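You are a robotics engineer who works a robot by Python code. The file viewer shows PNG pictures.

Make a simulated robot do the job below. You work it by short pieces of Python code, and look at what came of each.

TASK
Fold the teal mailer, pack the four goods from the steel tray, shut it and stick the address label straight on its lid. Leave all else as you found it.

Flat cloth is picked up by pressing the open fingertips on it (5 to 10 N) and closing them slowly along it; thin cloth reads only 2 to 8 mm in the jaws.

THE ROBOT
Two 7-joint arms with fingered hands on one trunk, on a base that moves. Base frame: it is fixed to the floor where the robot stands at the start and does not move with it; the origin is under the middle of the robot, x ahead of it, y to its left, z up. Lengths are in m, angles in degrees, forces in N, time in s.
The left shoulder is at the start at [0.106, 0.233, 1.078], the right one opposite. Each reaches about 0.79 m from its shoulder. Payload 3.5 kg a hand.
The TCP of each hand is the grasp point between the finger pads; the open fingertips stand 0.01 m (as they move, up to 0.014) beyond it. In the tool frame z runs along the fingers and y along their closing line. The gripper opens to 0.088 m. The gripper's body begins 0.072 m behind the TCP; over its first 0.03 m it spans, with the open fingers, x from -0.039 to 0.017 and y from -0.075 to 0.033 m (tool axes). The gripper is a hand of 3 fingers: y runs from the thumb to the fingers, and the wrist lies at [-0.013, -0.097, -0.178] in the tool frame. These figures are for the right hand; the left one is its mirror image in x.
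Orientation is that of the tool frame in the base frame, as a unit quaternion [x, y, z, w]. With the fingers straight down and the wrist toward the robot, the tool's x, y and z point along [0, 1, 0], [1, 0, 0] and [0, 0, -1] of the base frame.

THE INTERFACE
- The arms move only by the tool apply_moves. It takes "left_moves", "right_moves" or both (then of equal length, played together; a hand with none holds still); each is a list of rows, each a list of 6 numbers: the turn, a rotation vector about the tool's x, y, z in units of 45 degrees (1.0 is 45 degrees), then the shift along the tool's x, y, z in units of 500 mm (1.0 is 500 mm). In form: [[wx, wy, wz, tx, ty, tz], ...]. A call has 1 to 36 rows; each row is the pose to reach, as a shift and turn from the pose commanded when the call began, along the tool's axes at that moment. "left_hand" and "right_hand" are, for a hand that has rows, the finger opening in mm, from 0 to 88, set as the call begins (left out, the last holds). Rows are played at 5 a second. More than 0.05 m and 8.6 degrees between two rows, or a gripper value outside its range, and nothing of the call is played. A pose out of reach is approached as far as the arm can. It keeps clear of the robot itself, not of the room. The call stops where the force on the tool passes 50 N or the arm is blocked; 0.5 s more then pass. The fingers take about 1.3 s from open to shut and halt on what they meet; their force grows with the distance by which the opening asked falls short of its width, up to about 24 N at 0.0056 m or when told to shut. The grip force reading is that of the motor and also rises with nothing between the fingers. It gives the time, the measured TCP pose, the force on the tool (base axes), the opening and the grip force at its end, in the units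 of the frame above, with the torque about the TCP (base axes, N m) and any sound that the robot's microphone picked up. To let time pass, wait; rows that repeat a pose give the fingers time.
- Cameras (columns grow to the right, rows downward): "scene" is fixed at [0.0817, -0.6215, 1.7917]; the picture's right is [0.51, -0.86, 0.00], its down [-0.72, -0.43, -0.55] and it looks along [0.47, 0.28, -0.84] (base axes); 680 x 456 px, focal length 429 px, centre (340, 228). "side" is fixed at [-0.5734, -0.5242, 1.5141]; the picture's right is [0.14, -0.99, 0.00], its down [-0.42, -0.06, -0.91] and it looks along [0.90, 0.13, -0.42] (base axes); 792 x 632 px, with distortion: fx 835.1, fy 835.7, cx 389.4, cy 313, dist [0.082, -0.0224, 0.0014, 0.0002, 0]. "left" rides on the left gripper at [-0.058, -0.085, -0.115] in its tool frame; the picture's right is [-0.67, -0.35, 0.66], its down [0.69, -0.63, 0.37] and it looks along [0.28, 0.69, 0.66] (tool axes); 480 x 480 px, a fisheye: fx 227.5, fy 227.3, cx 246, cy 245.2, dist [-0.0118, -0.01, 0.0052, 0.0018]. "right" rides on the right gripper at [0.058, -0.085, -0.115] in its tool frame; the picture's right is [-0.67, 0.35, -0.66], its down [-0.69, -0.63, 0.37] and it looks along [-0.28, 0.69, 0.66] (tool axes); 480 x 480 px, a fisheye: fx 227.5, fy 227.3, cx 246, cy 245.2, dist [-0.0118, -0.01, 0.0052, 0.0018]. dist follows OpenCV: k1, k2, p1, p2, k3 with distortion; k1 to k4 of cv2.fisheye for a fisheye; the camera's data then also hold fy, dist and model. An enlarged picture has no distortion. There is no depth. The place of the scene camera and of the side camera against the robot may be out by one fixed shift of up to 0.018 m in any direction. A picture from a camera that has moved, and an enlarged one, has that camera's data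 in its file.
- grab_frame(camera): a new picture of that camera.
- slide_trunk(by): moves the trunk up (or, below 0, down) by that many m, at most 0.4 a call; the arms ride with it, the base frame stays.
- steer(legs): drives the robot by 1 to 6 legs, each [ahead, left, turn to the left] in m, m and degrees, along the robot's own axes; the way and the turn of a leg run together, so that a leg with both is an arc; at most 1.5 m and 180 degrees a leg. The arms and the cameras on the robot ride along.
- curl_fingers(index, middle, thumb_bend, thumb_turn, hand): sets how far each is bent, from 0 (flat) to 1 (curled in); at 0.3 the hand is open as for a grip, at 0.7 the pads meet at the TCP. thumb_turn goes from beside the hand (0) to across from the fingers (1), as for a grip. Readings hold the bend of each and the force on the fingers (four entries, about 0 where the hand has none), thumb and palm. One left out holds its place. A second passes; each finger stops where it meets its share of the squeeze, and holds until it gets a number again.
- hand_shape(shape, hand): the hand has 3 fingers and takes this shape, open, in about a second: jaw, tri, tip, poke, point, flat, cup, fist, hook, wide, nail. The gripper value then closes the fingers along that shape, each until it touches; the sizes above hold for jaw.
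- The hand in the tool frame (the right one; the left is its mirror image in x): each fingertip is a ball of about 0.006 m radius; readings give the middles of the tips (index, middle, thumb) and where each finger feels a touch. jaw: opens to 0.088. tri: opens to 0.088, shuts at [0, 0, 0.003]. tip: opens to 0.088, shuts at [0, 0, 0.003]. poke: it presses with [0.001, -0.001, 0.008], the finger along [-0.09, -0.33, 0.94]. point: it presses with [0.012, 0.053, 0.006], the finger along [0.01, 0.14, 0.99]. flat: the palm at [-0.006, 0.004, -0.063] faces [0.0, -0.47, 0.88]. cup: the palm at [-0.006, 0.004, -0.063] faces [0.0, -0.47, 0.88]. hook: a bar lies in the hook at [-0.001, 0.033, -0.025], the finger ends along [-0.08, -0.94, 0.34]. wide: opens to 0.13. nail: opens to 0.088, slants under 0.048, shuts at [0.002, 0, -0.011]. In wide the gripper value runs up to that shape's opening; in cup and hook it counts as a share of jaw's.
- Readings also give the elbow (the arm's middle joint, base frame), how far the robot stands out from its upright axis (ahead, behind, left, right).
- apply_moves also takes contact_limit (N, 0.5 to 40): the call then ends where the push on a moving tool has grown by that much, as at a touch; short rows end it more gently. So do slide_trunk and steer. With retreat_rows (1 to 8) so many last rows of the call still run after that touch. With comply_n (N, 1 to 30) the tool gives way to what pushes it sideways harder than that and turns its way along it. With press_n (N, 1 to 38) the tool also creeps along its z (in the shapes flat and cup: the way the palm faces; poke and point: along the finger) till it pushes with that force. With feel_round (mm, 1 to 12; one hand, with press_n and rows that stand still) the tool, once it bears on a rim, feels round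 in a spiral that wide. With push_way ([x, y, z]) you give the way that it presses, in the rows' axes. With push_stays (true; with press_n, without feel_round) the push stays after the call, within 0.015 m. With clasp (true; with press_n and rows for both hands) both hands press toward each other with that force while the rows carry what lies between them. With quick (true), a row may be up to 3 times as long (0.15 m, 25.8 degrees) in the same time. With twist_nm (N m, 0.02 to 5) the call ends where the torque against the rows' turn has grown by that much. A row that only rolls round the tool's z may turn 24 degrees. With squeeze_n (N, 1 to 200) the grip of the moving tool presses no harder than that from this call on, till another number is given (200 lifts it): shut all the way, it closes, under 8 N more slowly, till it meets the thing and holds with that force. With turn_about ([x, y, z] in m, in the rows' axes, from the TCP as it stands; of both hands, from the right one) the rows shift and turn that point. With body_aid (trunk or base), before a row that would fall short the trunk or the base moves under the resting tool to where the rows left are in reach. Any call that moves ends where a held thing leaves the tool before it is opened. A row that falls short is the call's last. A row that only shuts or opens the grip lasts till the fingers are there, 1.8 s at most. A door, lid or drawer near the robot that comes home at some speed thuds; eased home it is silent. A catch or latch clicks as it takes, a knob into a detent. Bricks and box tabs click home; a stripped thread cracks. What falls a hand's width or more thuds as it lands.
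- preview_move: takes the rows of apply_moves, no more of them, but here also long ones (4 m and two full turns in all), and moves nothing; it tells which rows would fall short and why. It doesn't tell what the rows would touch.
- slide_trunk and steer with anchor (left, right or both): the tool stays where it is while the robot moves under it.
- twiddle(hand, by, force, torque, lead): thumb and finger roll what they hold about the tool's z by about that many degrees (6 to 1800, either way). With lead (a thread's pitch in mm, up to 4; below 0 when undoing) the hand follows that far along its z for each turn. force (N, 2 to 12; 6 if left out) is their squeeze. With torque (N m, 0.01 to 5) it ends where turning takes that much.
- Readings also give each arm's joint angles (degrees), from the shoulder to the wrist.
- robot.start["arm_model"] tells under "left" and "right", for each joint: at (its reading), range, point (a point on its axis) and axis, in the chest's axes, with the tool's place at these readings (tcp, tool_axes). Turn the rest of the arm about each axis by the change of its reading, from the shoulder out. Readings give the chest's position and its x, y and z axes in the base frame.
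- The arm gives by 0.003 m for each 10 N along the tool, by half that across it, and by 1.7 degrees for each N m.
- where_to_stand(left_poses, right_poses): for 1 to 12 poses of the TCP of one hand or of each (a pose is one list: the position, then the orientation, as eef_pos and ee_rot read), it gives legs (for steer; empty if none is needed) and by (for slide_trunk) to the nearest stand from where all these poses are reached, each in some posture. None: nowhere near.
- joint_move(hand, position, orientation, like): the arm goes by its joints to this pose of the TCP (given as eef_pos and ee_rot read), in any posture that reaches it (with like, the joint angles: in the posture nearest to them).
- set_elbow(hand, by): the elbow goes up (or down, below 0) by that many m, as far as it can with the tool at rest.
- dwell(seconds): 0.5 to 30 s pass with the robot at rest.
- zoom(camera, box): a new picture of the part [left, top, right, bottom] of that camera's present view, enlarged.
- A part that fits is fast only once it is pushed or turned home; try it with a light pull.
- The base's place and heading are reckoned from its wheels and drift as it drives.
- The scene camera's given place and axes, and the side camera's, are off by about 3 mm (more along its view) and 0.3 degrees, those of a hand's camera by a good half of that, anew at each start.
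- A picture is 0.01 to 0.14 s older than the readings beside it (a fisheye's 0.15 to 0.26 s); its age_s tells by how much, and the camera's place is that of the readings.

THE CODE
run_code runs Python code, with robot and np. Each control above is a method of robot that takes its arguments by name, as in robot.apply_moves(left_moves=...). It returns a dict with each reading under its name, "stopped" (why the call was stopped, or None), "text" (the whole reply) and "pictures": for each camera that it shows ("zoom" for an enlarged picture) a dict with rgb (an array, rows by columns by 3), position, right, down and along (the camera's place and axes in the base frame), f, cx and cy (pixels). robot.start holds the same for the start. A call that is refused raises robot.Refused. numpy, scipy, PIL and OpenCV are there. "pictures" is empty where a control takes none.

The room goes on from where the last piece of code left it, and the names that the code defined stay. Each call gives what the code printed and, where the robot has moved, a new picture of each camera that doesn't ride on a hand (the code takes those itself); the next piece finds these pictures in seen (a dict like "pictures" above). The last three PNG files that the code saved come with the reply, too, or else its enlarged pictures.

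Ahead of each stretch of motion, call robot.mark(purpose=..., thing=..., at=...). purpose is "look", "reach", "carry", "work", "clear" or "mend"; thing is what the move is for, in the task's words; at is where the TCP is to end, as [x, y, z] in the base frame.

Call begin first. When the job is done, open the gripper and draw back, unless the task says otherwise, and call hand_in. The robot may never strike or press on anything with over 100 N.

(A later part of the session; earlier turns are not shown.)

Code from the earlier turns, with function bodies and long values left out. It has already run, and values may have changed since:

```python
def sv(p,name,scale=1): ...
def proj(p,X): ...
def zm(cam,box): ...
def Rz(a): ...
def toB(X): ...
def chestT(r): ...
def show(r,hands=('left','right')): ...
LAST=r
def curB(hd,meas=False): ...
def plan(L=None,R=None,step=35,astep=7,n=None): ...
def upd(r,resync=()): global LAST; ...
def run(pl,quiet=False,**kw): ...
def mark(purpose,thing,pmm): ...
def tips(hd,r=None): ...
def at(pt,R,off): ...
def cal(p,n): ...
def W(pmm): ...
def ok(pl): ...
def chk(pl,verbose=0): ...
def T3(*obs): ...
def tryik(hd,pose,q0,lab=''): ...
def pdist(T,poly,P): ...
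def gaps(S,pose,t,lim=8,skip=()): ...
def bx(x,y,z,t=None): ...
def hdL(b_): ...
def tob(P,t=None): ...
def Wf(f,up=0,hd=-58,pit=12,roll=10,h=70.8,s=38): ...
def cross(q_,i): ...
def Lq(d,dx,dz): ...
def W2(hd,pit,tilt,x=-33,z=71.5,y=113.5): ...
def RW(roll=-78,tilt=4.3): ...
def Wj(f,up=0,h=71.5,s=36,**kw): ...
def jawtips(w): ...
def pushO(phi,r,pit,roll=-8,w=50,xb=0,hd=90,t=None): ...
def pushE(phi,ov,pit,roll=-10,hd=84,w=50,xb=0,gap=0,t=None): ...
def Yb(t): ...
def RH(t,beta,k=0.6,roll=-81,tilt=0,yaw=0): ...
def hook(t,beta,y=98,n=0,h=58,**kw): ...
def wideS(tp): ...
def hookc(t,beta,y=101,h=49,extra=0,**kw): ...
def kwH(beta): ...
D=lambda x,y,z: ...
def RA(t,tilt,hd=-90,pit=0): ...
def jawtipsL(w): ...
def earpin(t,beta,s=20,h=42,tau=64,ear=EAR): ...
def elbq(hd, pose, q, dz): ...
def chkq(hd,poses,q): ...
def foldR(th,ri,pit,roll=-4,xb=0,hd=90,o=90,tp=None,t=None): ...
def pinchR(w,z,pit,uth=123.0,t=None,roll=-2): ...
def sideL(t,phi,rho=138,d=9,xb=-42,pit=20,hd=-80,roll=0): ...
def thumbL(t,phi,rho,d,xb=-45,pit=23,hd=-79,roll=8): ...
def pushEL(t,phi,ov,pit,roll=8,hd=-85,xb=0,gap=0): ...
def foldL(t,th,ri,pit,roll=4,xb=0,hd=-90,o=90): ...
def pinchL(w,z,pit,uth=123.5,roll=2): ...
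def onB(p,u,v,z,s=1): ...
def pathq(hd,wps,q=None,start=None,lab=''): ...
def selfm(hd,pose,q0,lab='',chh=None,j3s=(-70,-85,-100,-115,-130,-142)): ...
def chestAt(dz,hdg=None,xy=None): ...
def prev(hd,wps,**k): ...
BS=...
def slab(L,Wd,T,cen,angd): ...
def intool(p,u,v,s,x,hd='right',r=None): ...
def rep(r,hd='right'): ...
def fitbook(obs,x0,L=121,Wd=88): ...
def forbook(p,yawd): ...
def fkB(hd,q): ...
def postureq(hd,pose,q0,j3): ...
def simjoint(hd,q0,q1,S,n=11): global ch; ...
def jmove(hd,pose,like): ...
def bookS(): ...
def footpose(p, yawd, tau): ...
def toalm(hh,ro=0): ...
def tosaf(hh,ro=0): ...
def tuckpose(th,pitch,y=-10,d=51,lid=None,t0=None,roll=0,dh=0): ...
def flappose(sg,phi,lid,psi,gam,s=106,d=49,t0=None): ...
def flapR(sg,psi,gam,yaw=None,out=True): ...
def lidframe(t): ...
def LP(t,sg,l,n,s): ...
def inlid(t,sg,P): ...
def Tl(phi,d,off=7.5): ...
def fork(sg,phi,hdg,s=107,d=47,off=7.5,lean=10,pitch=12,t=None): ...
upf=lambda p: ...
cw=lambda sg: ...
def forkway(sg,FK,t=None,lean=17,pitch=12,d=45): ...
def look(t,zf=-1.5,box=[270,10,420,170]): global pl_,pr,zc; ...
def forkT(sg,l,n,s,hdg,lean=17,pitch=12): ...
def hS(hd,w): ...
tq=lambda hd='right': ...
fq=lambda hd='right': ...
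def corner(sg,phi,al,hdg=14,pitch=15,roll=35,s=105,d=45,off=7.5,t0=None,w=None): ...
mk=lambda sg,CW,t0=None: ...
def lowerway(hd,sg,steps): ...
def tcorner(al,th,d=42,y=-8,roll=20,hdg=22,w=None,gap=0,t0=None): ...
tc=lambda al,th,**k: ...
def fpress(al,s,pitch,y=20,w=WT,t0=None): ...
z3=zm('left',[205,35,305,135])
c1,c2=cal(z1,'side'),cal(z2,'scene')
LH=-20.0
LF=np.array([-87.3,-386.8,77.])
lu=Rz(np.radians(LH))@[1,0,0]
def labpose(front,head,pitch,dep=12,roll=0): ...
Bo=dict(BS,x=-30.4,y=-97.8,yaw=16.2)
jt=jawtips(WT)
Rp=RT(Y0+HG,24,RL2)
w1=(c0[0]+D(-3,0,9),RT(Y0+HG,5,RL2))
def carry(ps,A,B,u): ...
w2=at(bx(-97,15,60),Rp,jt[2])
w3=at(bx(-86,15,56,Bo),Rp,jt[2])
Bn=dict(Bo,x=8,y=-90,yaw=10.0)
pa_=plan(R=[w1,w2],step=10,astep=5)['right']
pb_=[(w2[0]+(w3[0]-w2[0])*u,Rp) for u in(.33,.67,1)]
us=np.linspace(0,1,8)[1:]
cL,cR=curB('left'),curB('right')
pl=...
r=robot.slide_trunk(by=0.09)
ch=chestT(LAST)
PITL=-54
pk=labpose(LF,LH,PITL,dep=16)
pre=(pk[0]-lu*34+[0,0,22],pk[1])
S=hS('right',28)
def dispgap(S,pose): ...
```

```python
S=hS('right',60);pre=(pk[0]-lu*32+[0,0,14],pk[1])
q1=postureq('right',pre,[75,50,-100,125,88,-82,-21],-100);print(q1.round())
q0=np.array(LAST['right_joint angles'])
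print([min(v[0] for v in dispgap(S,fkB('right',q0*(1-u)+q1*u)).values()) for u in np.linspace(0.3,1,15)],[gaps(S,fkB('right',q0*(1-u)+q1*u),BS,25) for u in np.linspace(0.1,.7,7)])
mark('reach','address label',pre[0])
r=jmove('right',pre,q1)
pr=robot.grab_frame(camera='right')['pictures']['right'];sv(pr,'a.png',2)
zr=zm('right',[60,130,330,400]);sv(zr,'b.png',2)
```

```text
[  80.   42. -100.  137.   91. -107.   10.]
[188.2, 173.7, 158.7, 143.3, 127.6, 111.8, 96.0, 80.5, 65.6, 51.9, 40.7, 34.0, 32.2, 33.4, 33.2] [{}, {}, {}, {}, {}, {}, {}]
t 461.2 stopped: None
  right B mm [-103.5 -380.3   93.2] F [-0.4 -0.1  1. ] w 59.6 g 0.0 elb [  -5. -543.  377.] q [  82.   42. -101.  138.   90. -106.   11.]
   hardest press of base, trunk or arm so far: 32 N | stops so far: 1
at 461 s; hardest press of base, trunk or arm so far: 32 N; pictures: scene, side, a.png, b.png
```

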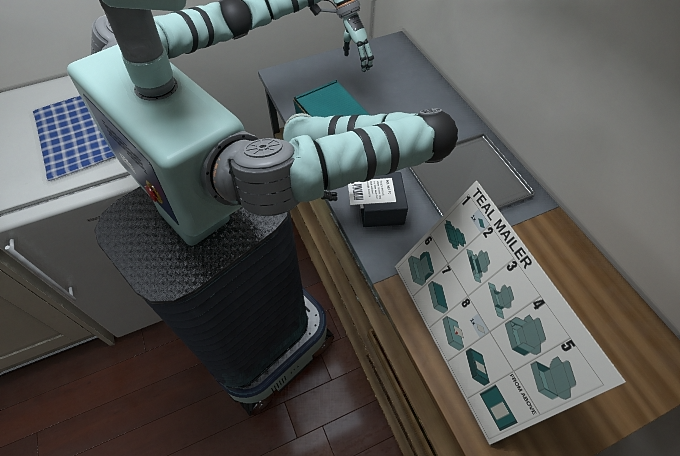

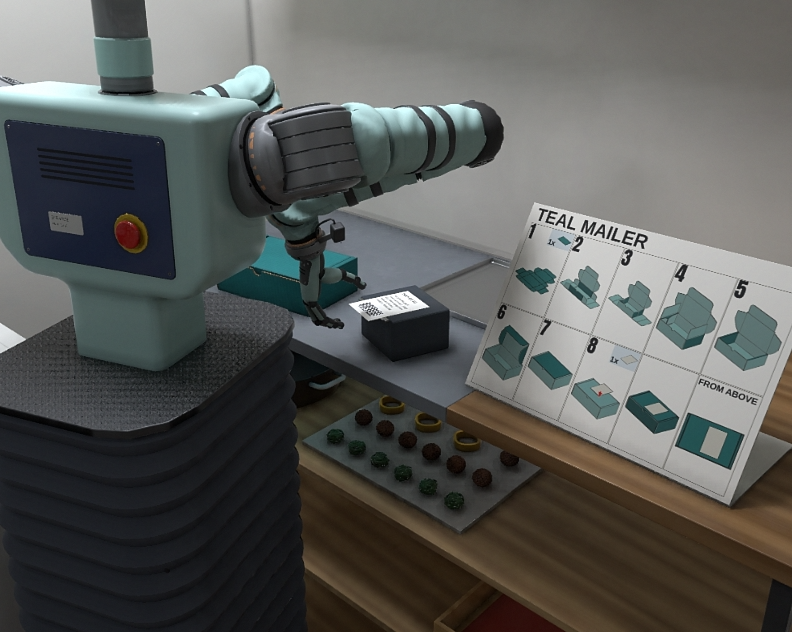

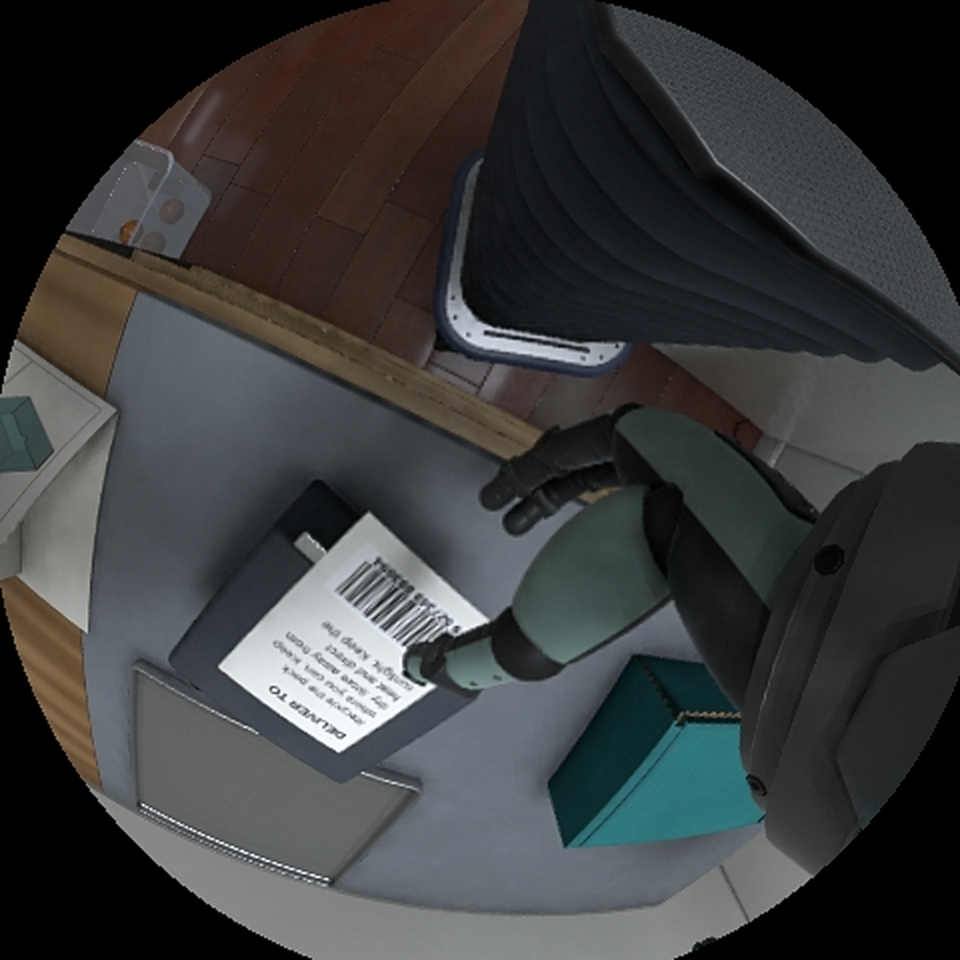

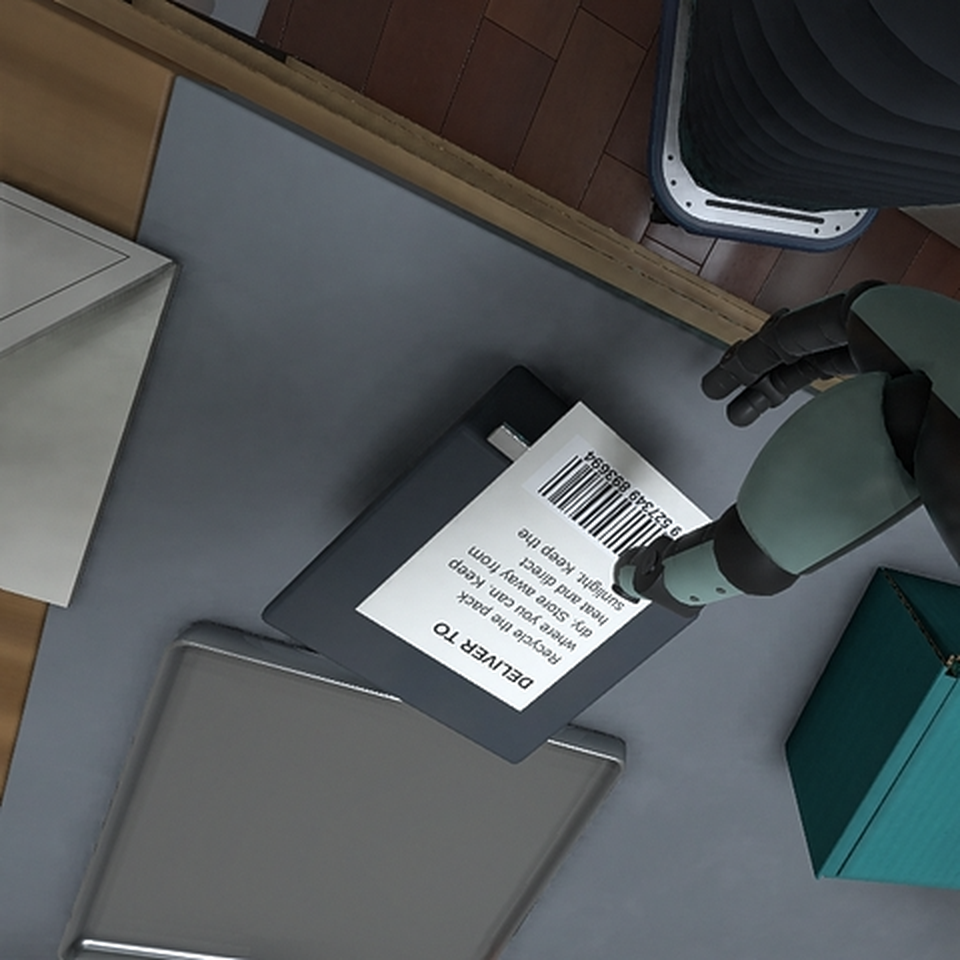

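```python
for zz in (76,78):
    Q={nm:onB(zr,u,v,zz,2) for nm,u,v in [('FR',579,402),('BR',356,611),('BL',521,711),('Fx',708,517)]}
    print(zz,Q,np.linalg.norm(Q['BR']-Q['FR']).round(1),np.linalg.norm(Q['BR']-Q['BL']).round(1))
    d=Q['BR']-Q['FR'];hh=np.degrees(np.arctan2(d[1],d[0]));print(hh,Q['FR']+Rz(np.radians(hh))@[0,38,0])
print(T3((zr,2,579,402),(c1,1,205,337),(c2,1,160,273),(z3,1.8,608,149)),T3((zr,2,356,611),(c1,1,574,252),(c2,1,438,254),(z3,1.8,318,455)))
z1=zm('side',[290,250,420,355]);sv(z1,'a.png');c1b=cal(z1,'side')
print(tips('right').round(1),((proj(c1b,W(tips('right')))+.5)-.5).round())
```

```text
76 {'FR': array([-104.9, -420.6,   76. ]), 'BR': array([   1.9, -459.2,   76. ]), 'BL': array([  26.3, -388.8,   76. ]), 'Fx': array([ -83.8, -361.4,   76. ])} 113.6 74.5
-19.8710324647678 [ -91.9836 -384.8625   76.    ]
78 {'FR': array([-105.7, -420.6,   78. ]), 'BR': array([  -0.3, -458.7,   78. ]), 'BL': array([  23.8, -389.2,   78. ]), 'Fx': array([ -84.8, -362.2,   78. ])} 112.1 73.6
-19.87391359967989 [ -92.7818 -384.8632   78.    ]
(array([-101.3, -422. ,   77.2]), [0.004, 0.0011, 0.0025, 0.0008]) (array([   5.9, -460.8,   77.5]), [0.004, 0.0015, 0.0025, 0.0016])
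[[-122.7 -378.8   62.4]
 [-116.9 -365.1   62.7]
 [ -80.4 -388.   121.3]] [[304. 456.]
 [284. 434.]
 [433. 220.]]
at 461 s; hardest press of base, trunk or arm so far: 32 N; pictures: a.png
```

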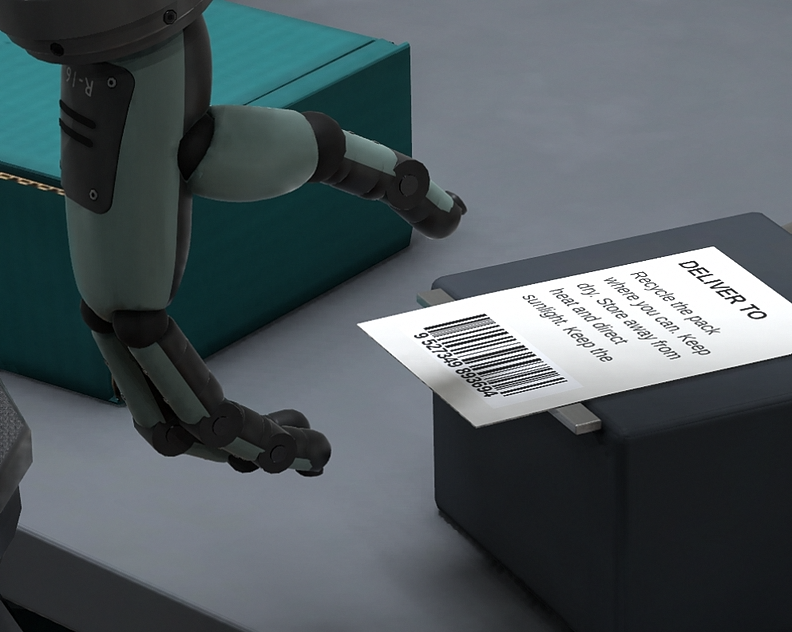

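```python
LF=np.array([-90.8,-385.2,75.8]);LH=-19.9;lu=Rz(np.radians(LH))@[1,0,0]
pk=labpose(LF,LH,PITL,dep=16.5)
pl=plan(R=[(pk[0]-lu*20+[0,0,1],pk[1]),pk],step=8);chk(pl);assert ok(pl)
mark('reach','address label',pk[0])
r=run(pl,right_hand=22,squeeze_n=10);rep(r)
lab=lambda P:((np.array(P)-LF)@Rz(np.radians(LH))).round(1)
print(lab(tips('right')))
sv(zm('side',[320,270,410,345]),'a.png');zr=zm('right',[120,180,330,390]);sv(zr,'b.png',2)
```

```text
right n 5 err 0.0 margin 8 (4, 0) maxstep 2 end q [  78.   46. -101.  134.   86. -102.    2.] elb [ -11. -571.  372.] {}
t 463.0 stopped: None
  right B mm [ -76.8 -389.1   76.3] F [-0.2 -0.8  0.5] w 21.6 g 0.0 elb [ -12. -569.  375.] q [  79.   46. -101.  135.   86. -102.    3.]
   right joints allow a turn about the tool's z of: [40.0, -170.0] | hardest press of base, trunk or arm so far: 32 N | stops so far: 1
t 463.0 None tips [[5.5, 16.6, 2.7], [-9.9, 17.2, 2.9], [0.3, -16.4, 2.6]] touch None [0.0, 0.1, 0.0, 0.0, 0.0, 0.0] F [-0.2 -0.8  0.5]
[[  6.9  -4.4 -14.5]
 [  6.7  11.  -15.1]
 [ 26.2   0.7  12.2]]
at 463 s; hardest press of base, trunk or arm so far: 32 N; pictures: scene, side, a.png, b.png
```

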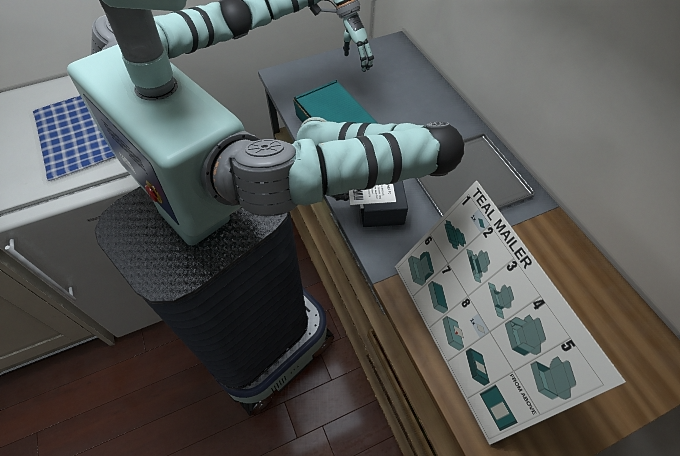

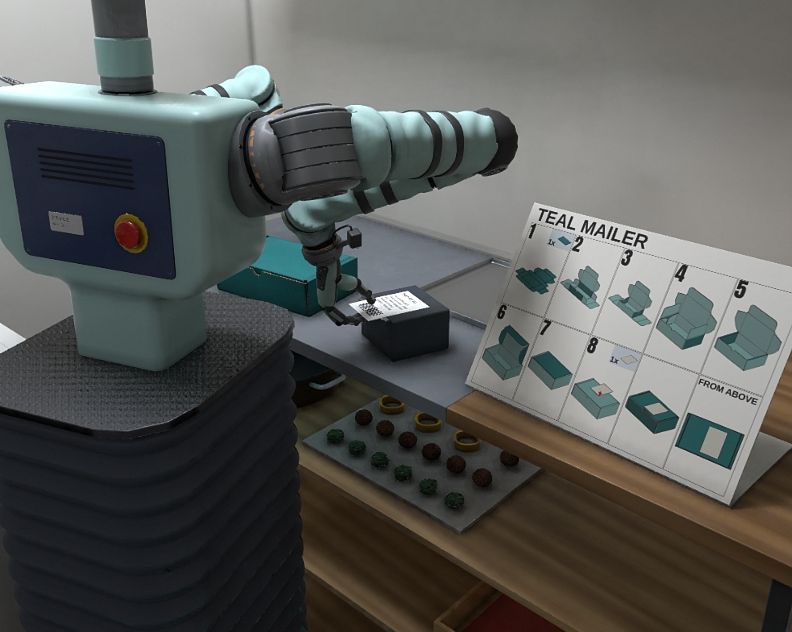

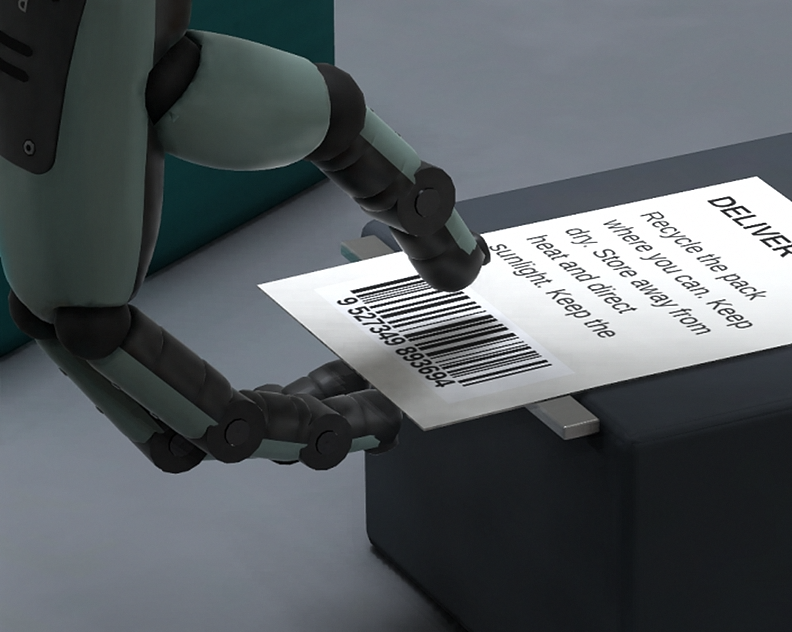

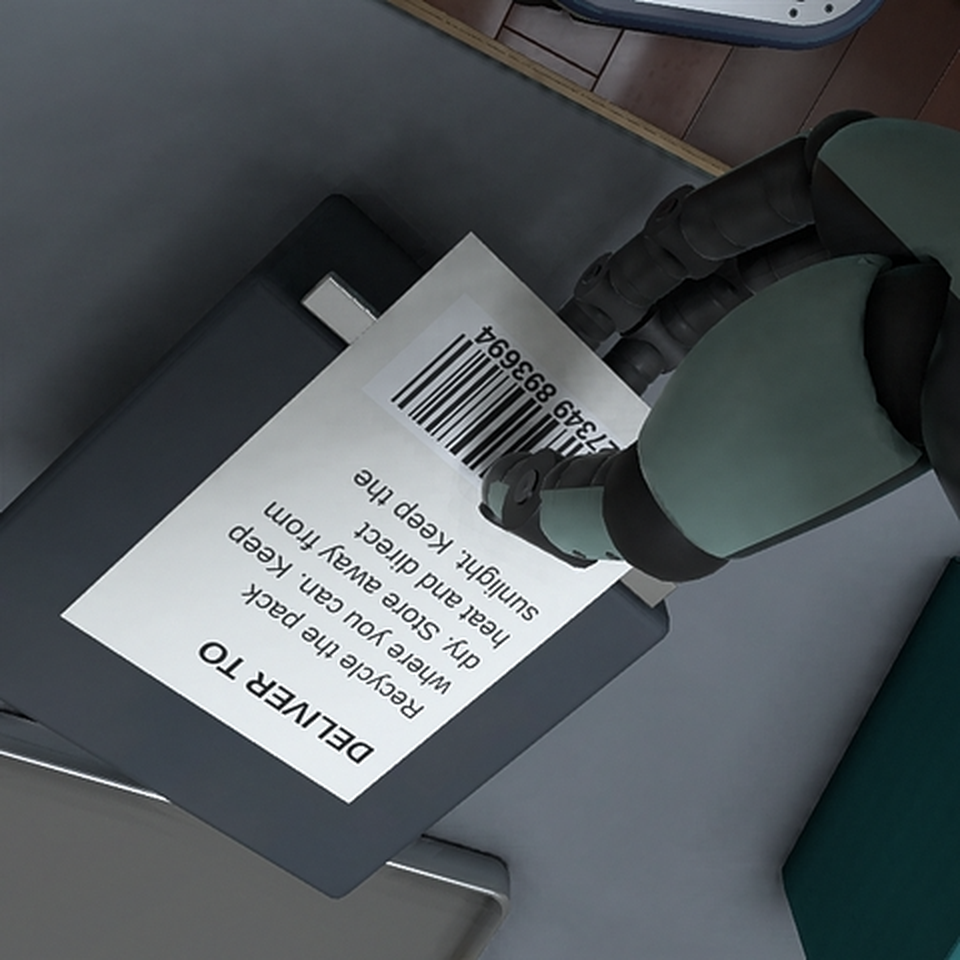

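```python
p,R=curB('right')
r=run({'right':[(p+[0,0,1.5]+lu*.5,R)]*7},right_hand=0,squeeze_n=10);rep(r);print(lab(tips('right')))
sv(zm('side',[320,270,410,345]),'a.png');zr=zm('right',[120,180,330,390]);sv(zr,'b.png',2)
```

```text
t 464.7 stopped: None
  right B mm [ -76.8 -388.7   79.1] F [ 2.1 -1.8  2.2] w 0.0 g 10.0 elb [ -11. -569.  374.] q [  79.   46. -101.  135.   86. -102.    3.]
   right joints allow a turn about the tool's z of: [30.0, -170.0] | hardest press of base, trunk or arm so far: 32 N | stops so far: 1
t 464.7 None tips [[3.5, 4.3, 2.8], [-8.8, 4.1, 3.2], [0.2, -5.3, 1.6]] touch [[3.5, 0.4, 0.8], [-8.5, 0.8, 0.6], [0.1, -1.7, 3.8]] [4.6, 2.9, 0.0, 0.0, 9.4, 0.0] F [ 2.1 -1.8  2.2]
[[14.2 -2.  -1.8]
 [14.6 10.3 -1.9]
 [18.8  1.3  6.7]]
at 465 s; hardest press of base, trunk or arm so far: 32 N; pictures: scene, side, a.png, b.png
```

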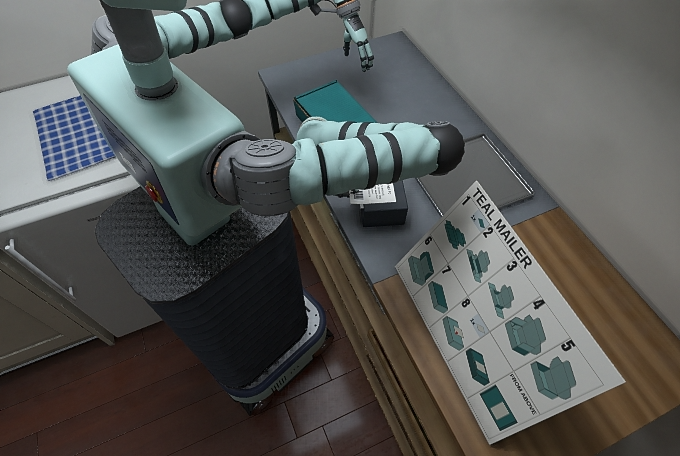

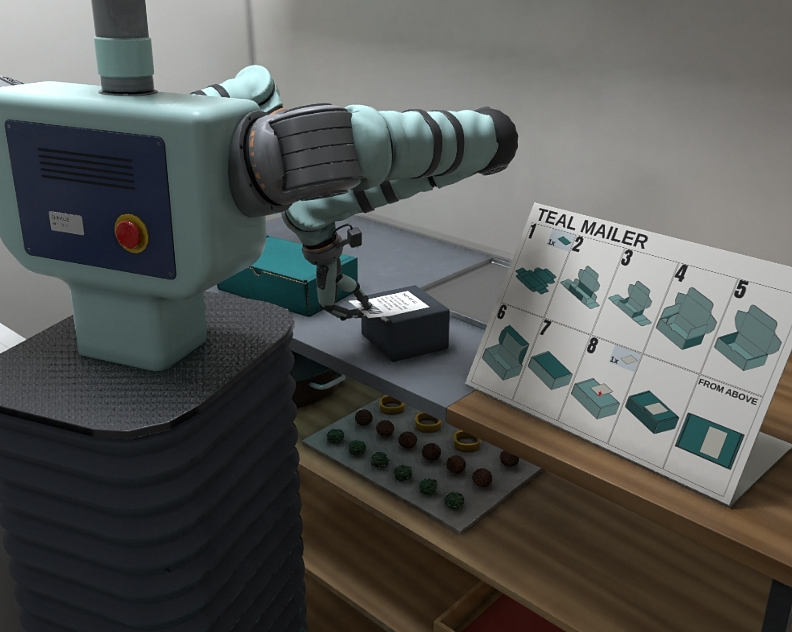

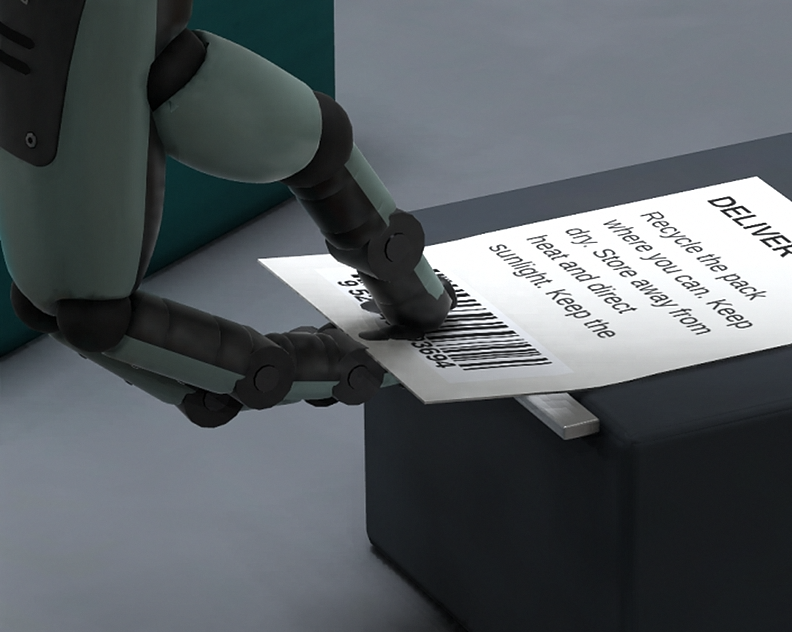

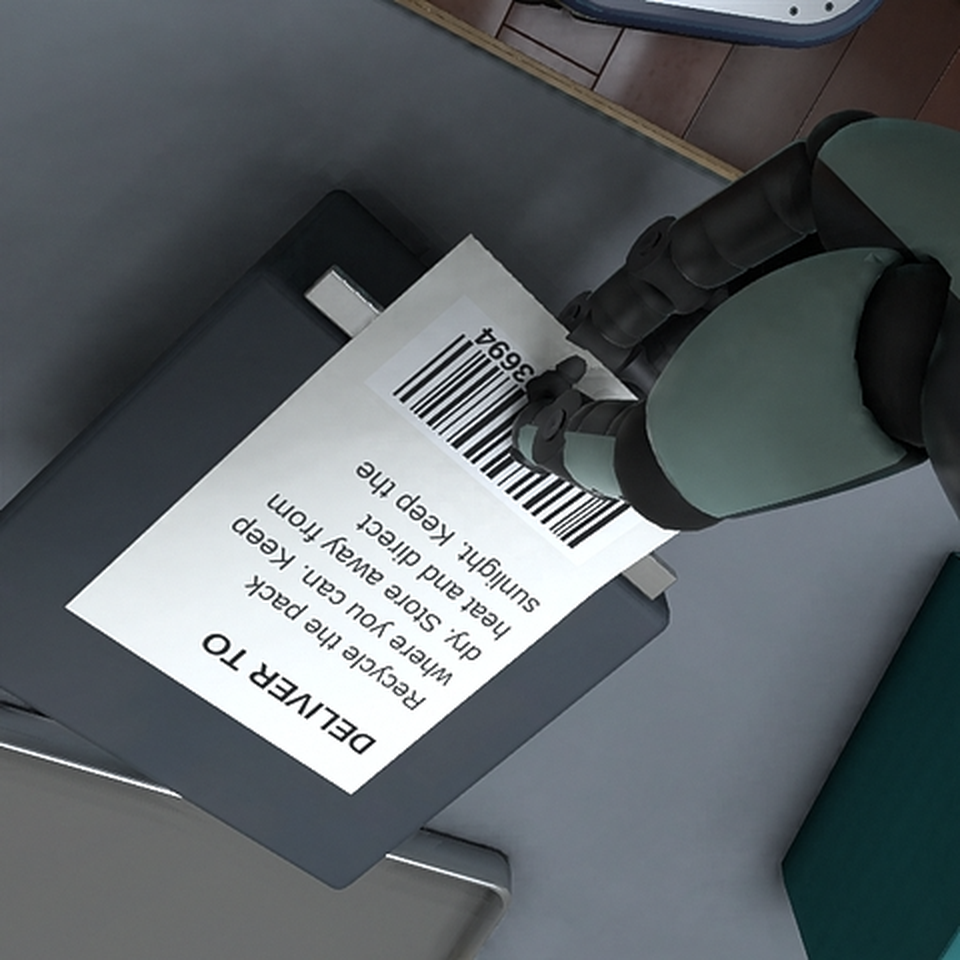

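```python
sv(zm('side',[300,240,440,370]),'a.png');sv(zm('scene',[300,150,480,320]),'b.png')
pr=robot.grab_frame(camera='right')['pictures']['right'];sv(pr,'c.png',2)
print(curB('right'),curB('right',True)[0],tips('right'),lab(curB('right')[0]))
```

```text
(array([ -77.0972, -390.1603,   79.0634]), array([[-0.3404, -0.5527,  0.7607],
       [-0.9403,  0.2001, -0.2754],
       [ 0.    , -0.809 , -0.5878]])) [ -76.7501 -388.7179   79.1   ] [[ -78.1822 -391.919    73.9734]
 [ -73.582  -380.5031   73.9067]
 [ -72.6751 -390.407    82.4513]] [14.6 -0.   3.3]
at 465 s; hardest press of base, trunk or arm so far: 32 N; pictures: a.png, b.png, c.png
```

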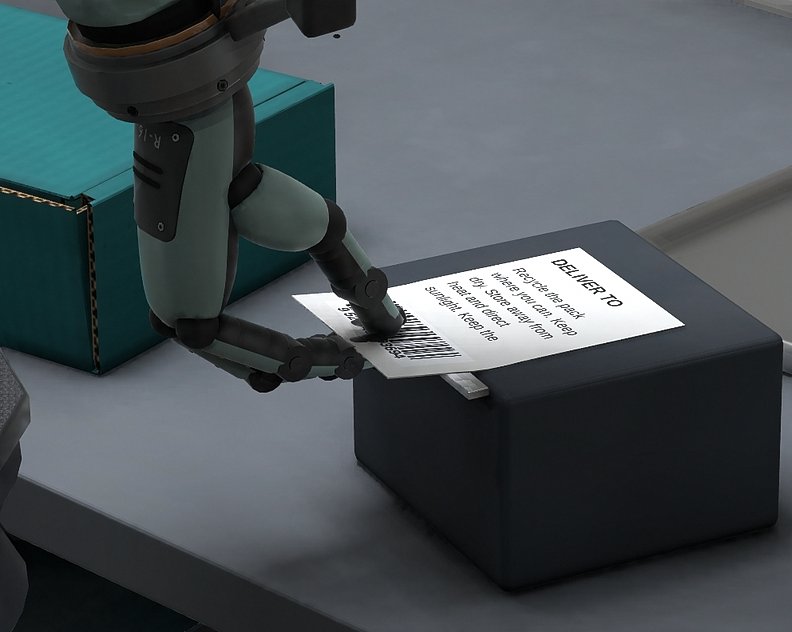

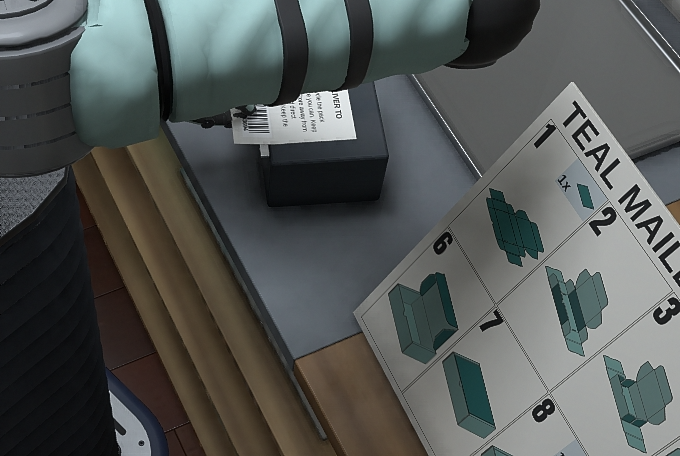

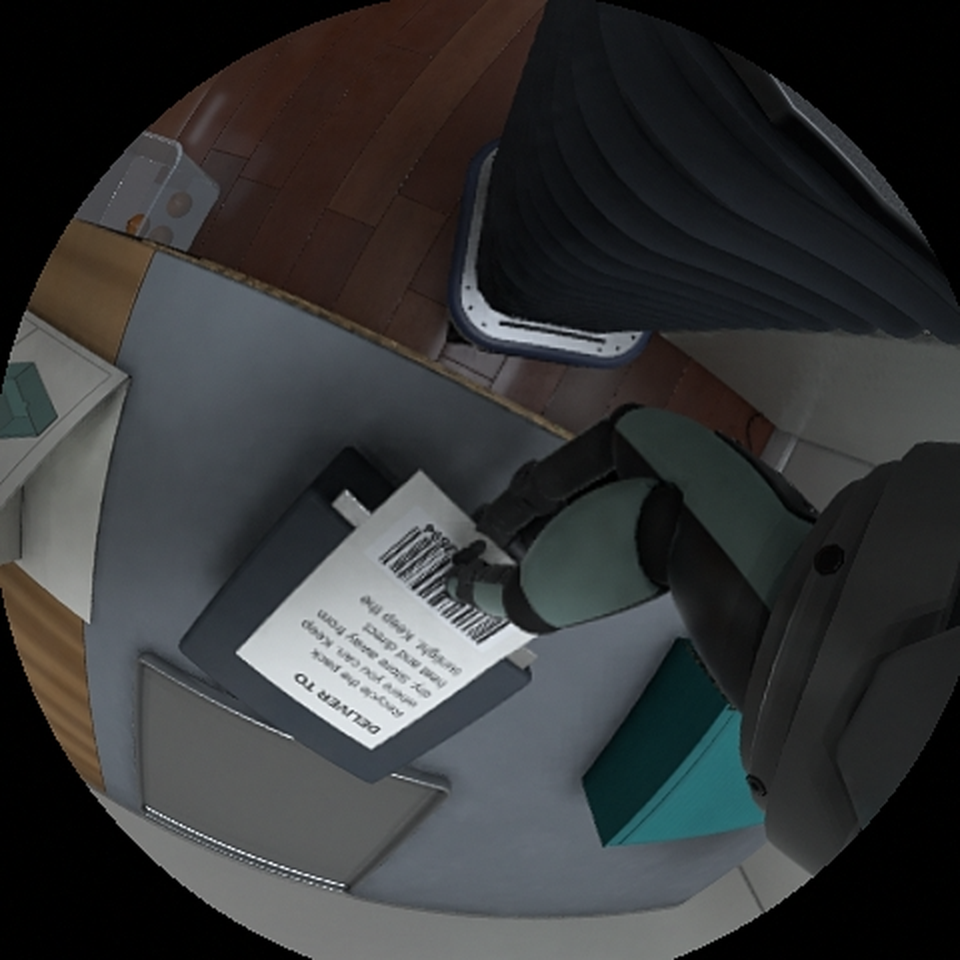

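```python
p0,R0=curB('right');lu=Rz(np.radians(LH))@[1,0,0]
PEEL0=p0.copy()
way=[(p0+lu*5+[0,0,22],R0)]
pl=plan(R=way,step=8);print(chk(pl))
print(chk(plan(R=[(p0+lu*22+[0,0,70],R0)],step=10)))
mark('carry','address label',p0+lu*22+[0,0,70])
r=run(pl,contact_limit=4);rep(r)
sv(zm('side',[300,220,440,350]),'a.png');sv(zm('right',[80,180,330,430]),'b.png')
```

```text
right n 3 err 0.0 margin 8 (4, 2) maxstep 1 end q [  82.   49. -100.  136.   90. -102.    1.] elb [  -9. -576.  393.] {}
True
right n 8 err 0.0 margin 5 (4, 7) maxstep 2 end q [  88.   55.  -96.  139.   98. -101.   -4.] elb [ -13. -596.  434.] {}
True
t 466.0 stopped: None
  right B mm [ -72.  -391.9  100.8] F [1.  0.9 0.4] w 0.0 g 10.1 elb [ -10. -577.  393.] q [  82.   48. -100.  137.   90. -102.    2.]
   right joints allow a turn about the tool's z of: [20.0, -180.0] | hardest press of base, trunk or arm so far: 32 N | stops so far: 1
t 466.0 None tips [[3.6, 4.0, 2.1], [-8.8, 4.1, 3.2], [0.2, -5.3, 1.6]] touch [[4.6, 0.0, 2.4], [-8.7, -0.4, 3.1], [-0.5, -0.9, 3.2]] [4.5, 3.2, 0.0, 0.1, 8.0, 0.0] F [1.  0.9 0.4]
at 466 s; hardest press of base, trunk or arm so far: 32 N; pictures: scene, side, a.png, b.png
```

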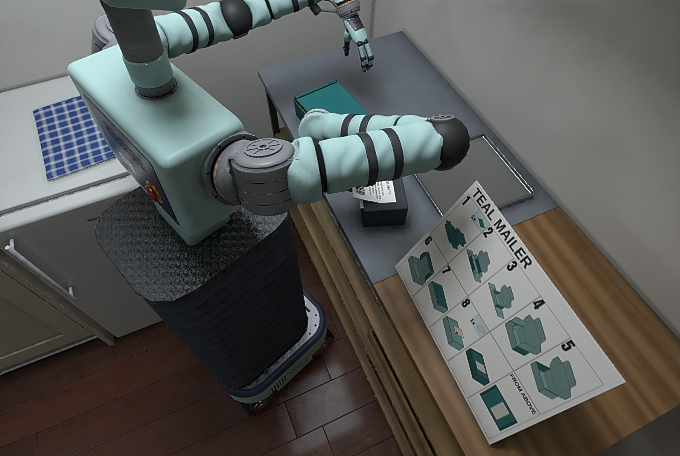

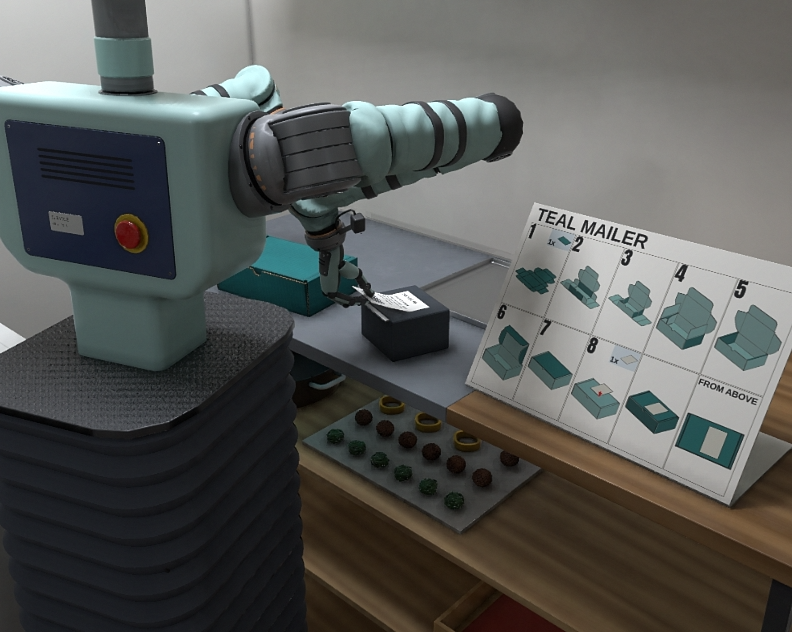

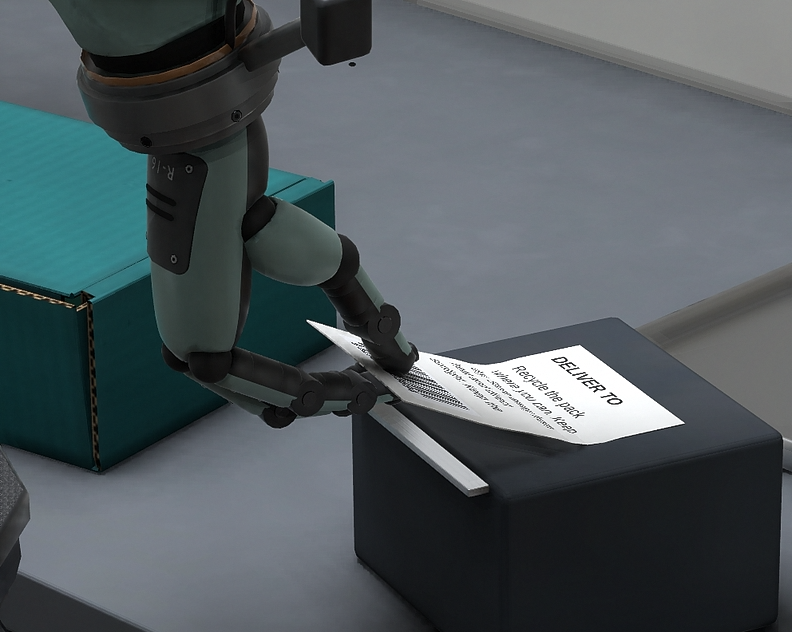

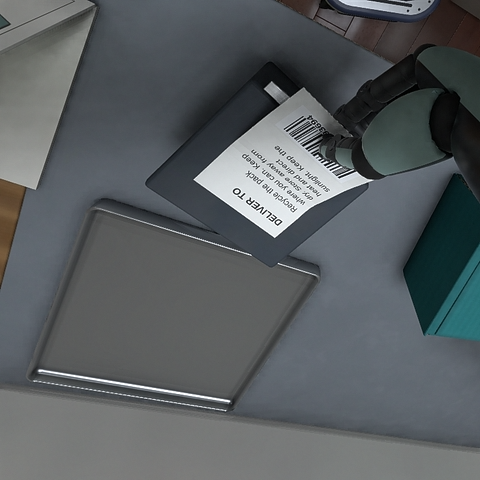

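```python
way=[(PEEL0+lu*13+[0,0,45],R0),(PEEL0+lu*26+[0,6,75],R0)]
pl=plan(R=way,step=9);print(chk(pl))
r=run(pl,contact_limit=4);rep(r)
zs=zm('side',[300,200,440,330]);sv(zs,'a.png');zr=zm('right',[100,180,330,410]);sv(zr,'b.png')
```

```text
right n 7 err 0.0 margin 6 (4, 5) maxstep 2 end q [  89.   55.  -95.  138.  100. -101.   -5.] elb [ -13. -594.  439.] {}
True
t 468.7 stopped: None
  right B mm [ -51.4 -391.6  154. ] F [0.4 0.1 0.3] w 0.0 g 10.5 elb [ -13. -591.  441.] q [  90.   54.  -96.  138.  100. -101.   -4.]
   right joints allow a turn about the tool's z of: [20.0, -190.0] | hardest press of base, trunk or arm so far: 32 N | stops so far: 1
t 468.7 None tips [[3.6, 4.0, 2.1], [-8.4, 3.2, 3.0], [0.2, -5.3, 1.6]] touch [[4.0, 0.4, 2.3], [-8.5, -1.1, 2.0], [-1.2, -1.1, 1.8]] [4.8, 3.6, 0.1, 0.0, 8.9, 0.1] F [0.4 0.1 0.3]
at 469 s; hardest press of base, trunk or arm so far: 32 N; pictures: scene, side, a.png, b.png
```

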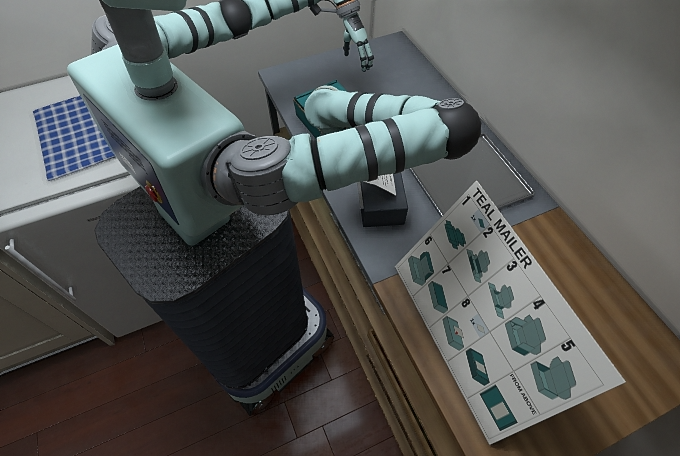

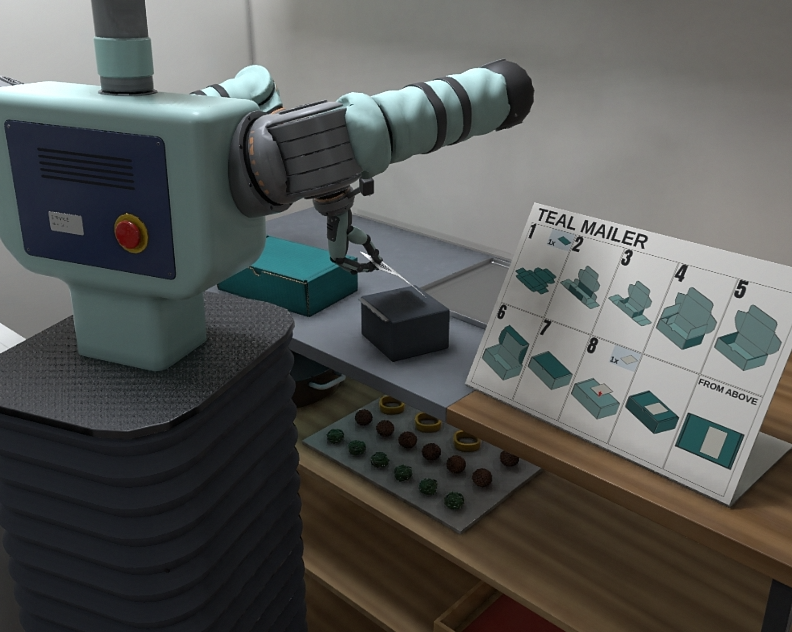

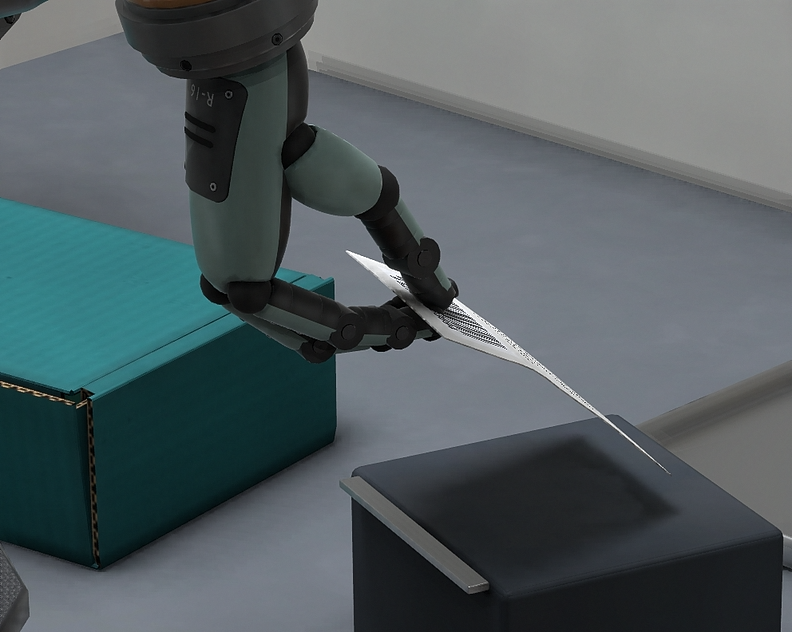

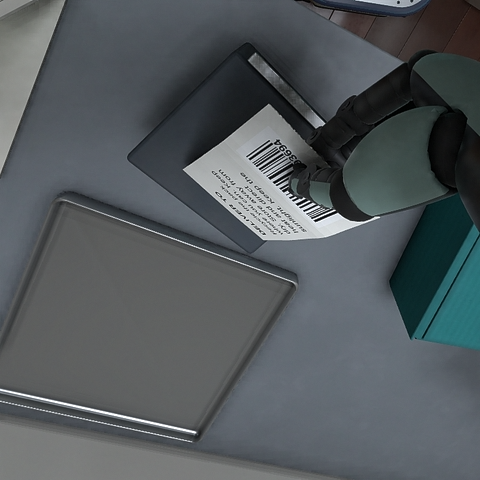

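```python
zs=zm('side',[345,235,435,307]);sv(zs,'a.png');zr=zm('right',[170,255,300,385]);sv(zr,'b.png',2);zc_=zm('scene',[345,155,425,209]);sv(zc_,'c.png')
```

```text
at 469 s; hardest press of base, trunk or arm so far: 32 N; pictures: a.png, b.png, c.png
```

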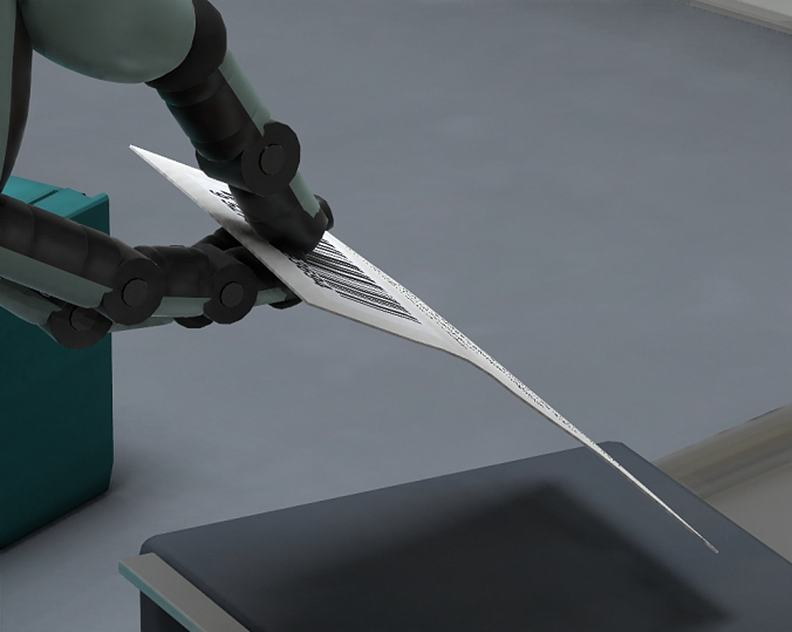

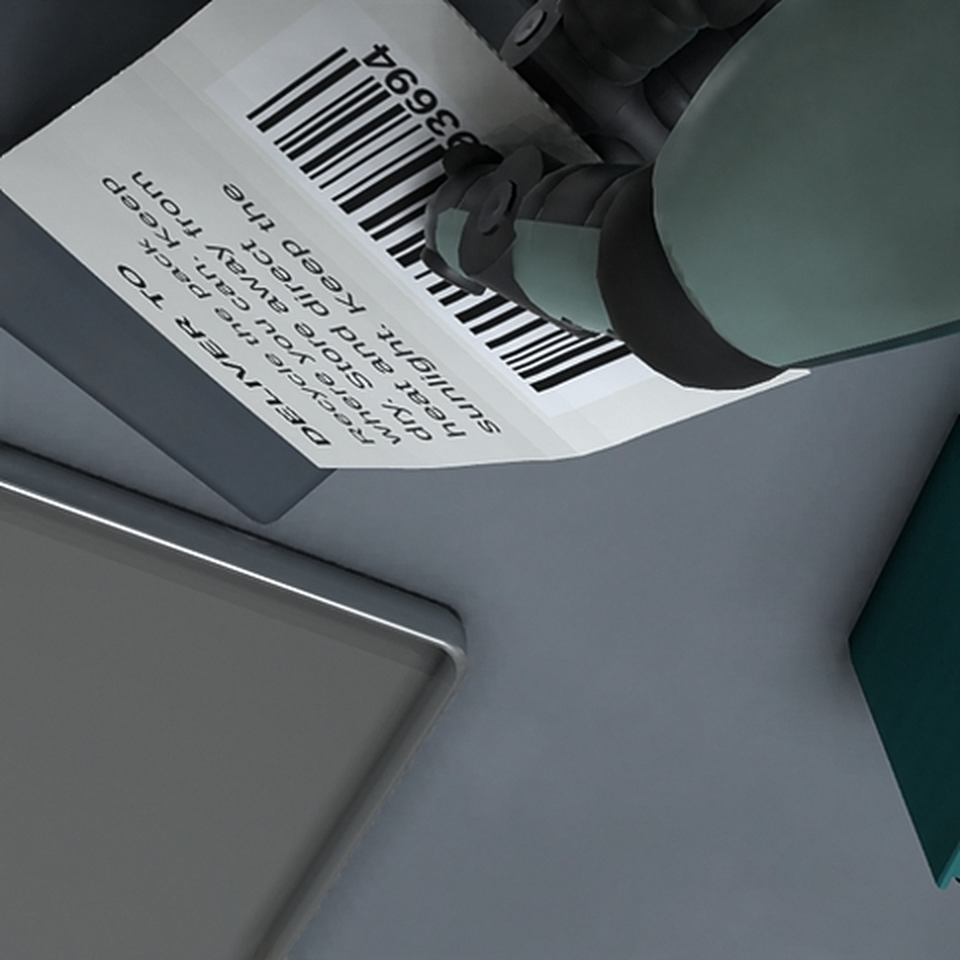

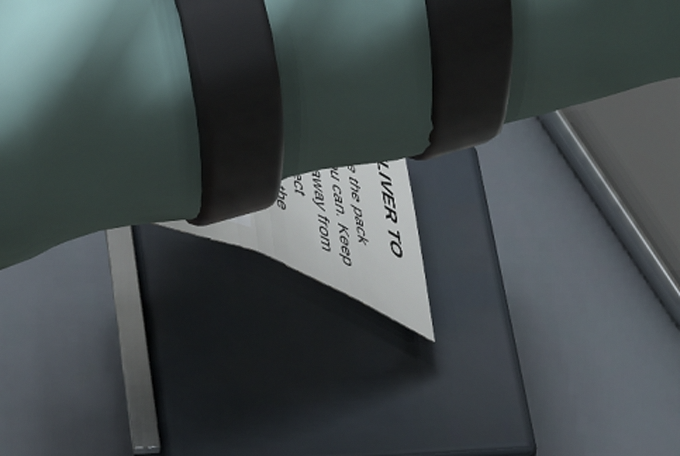

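```python
zr=zm('right',[160,230,305,375]);sv(zr,'b.png',2)
```

```text
at 469 s; hardest press of base, trunk or arm so far: 32 N; pictures: b.png
```

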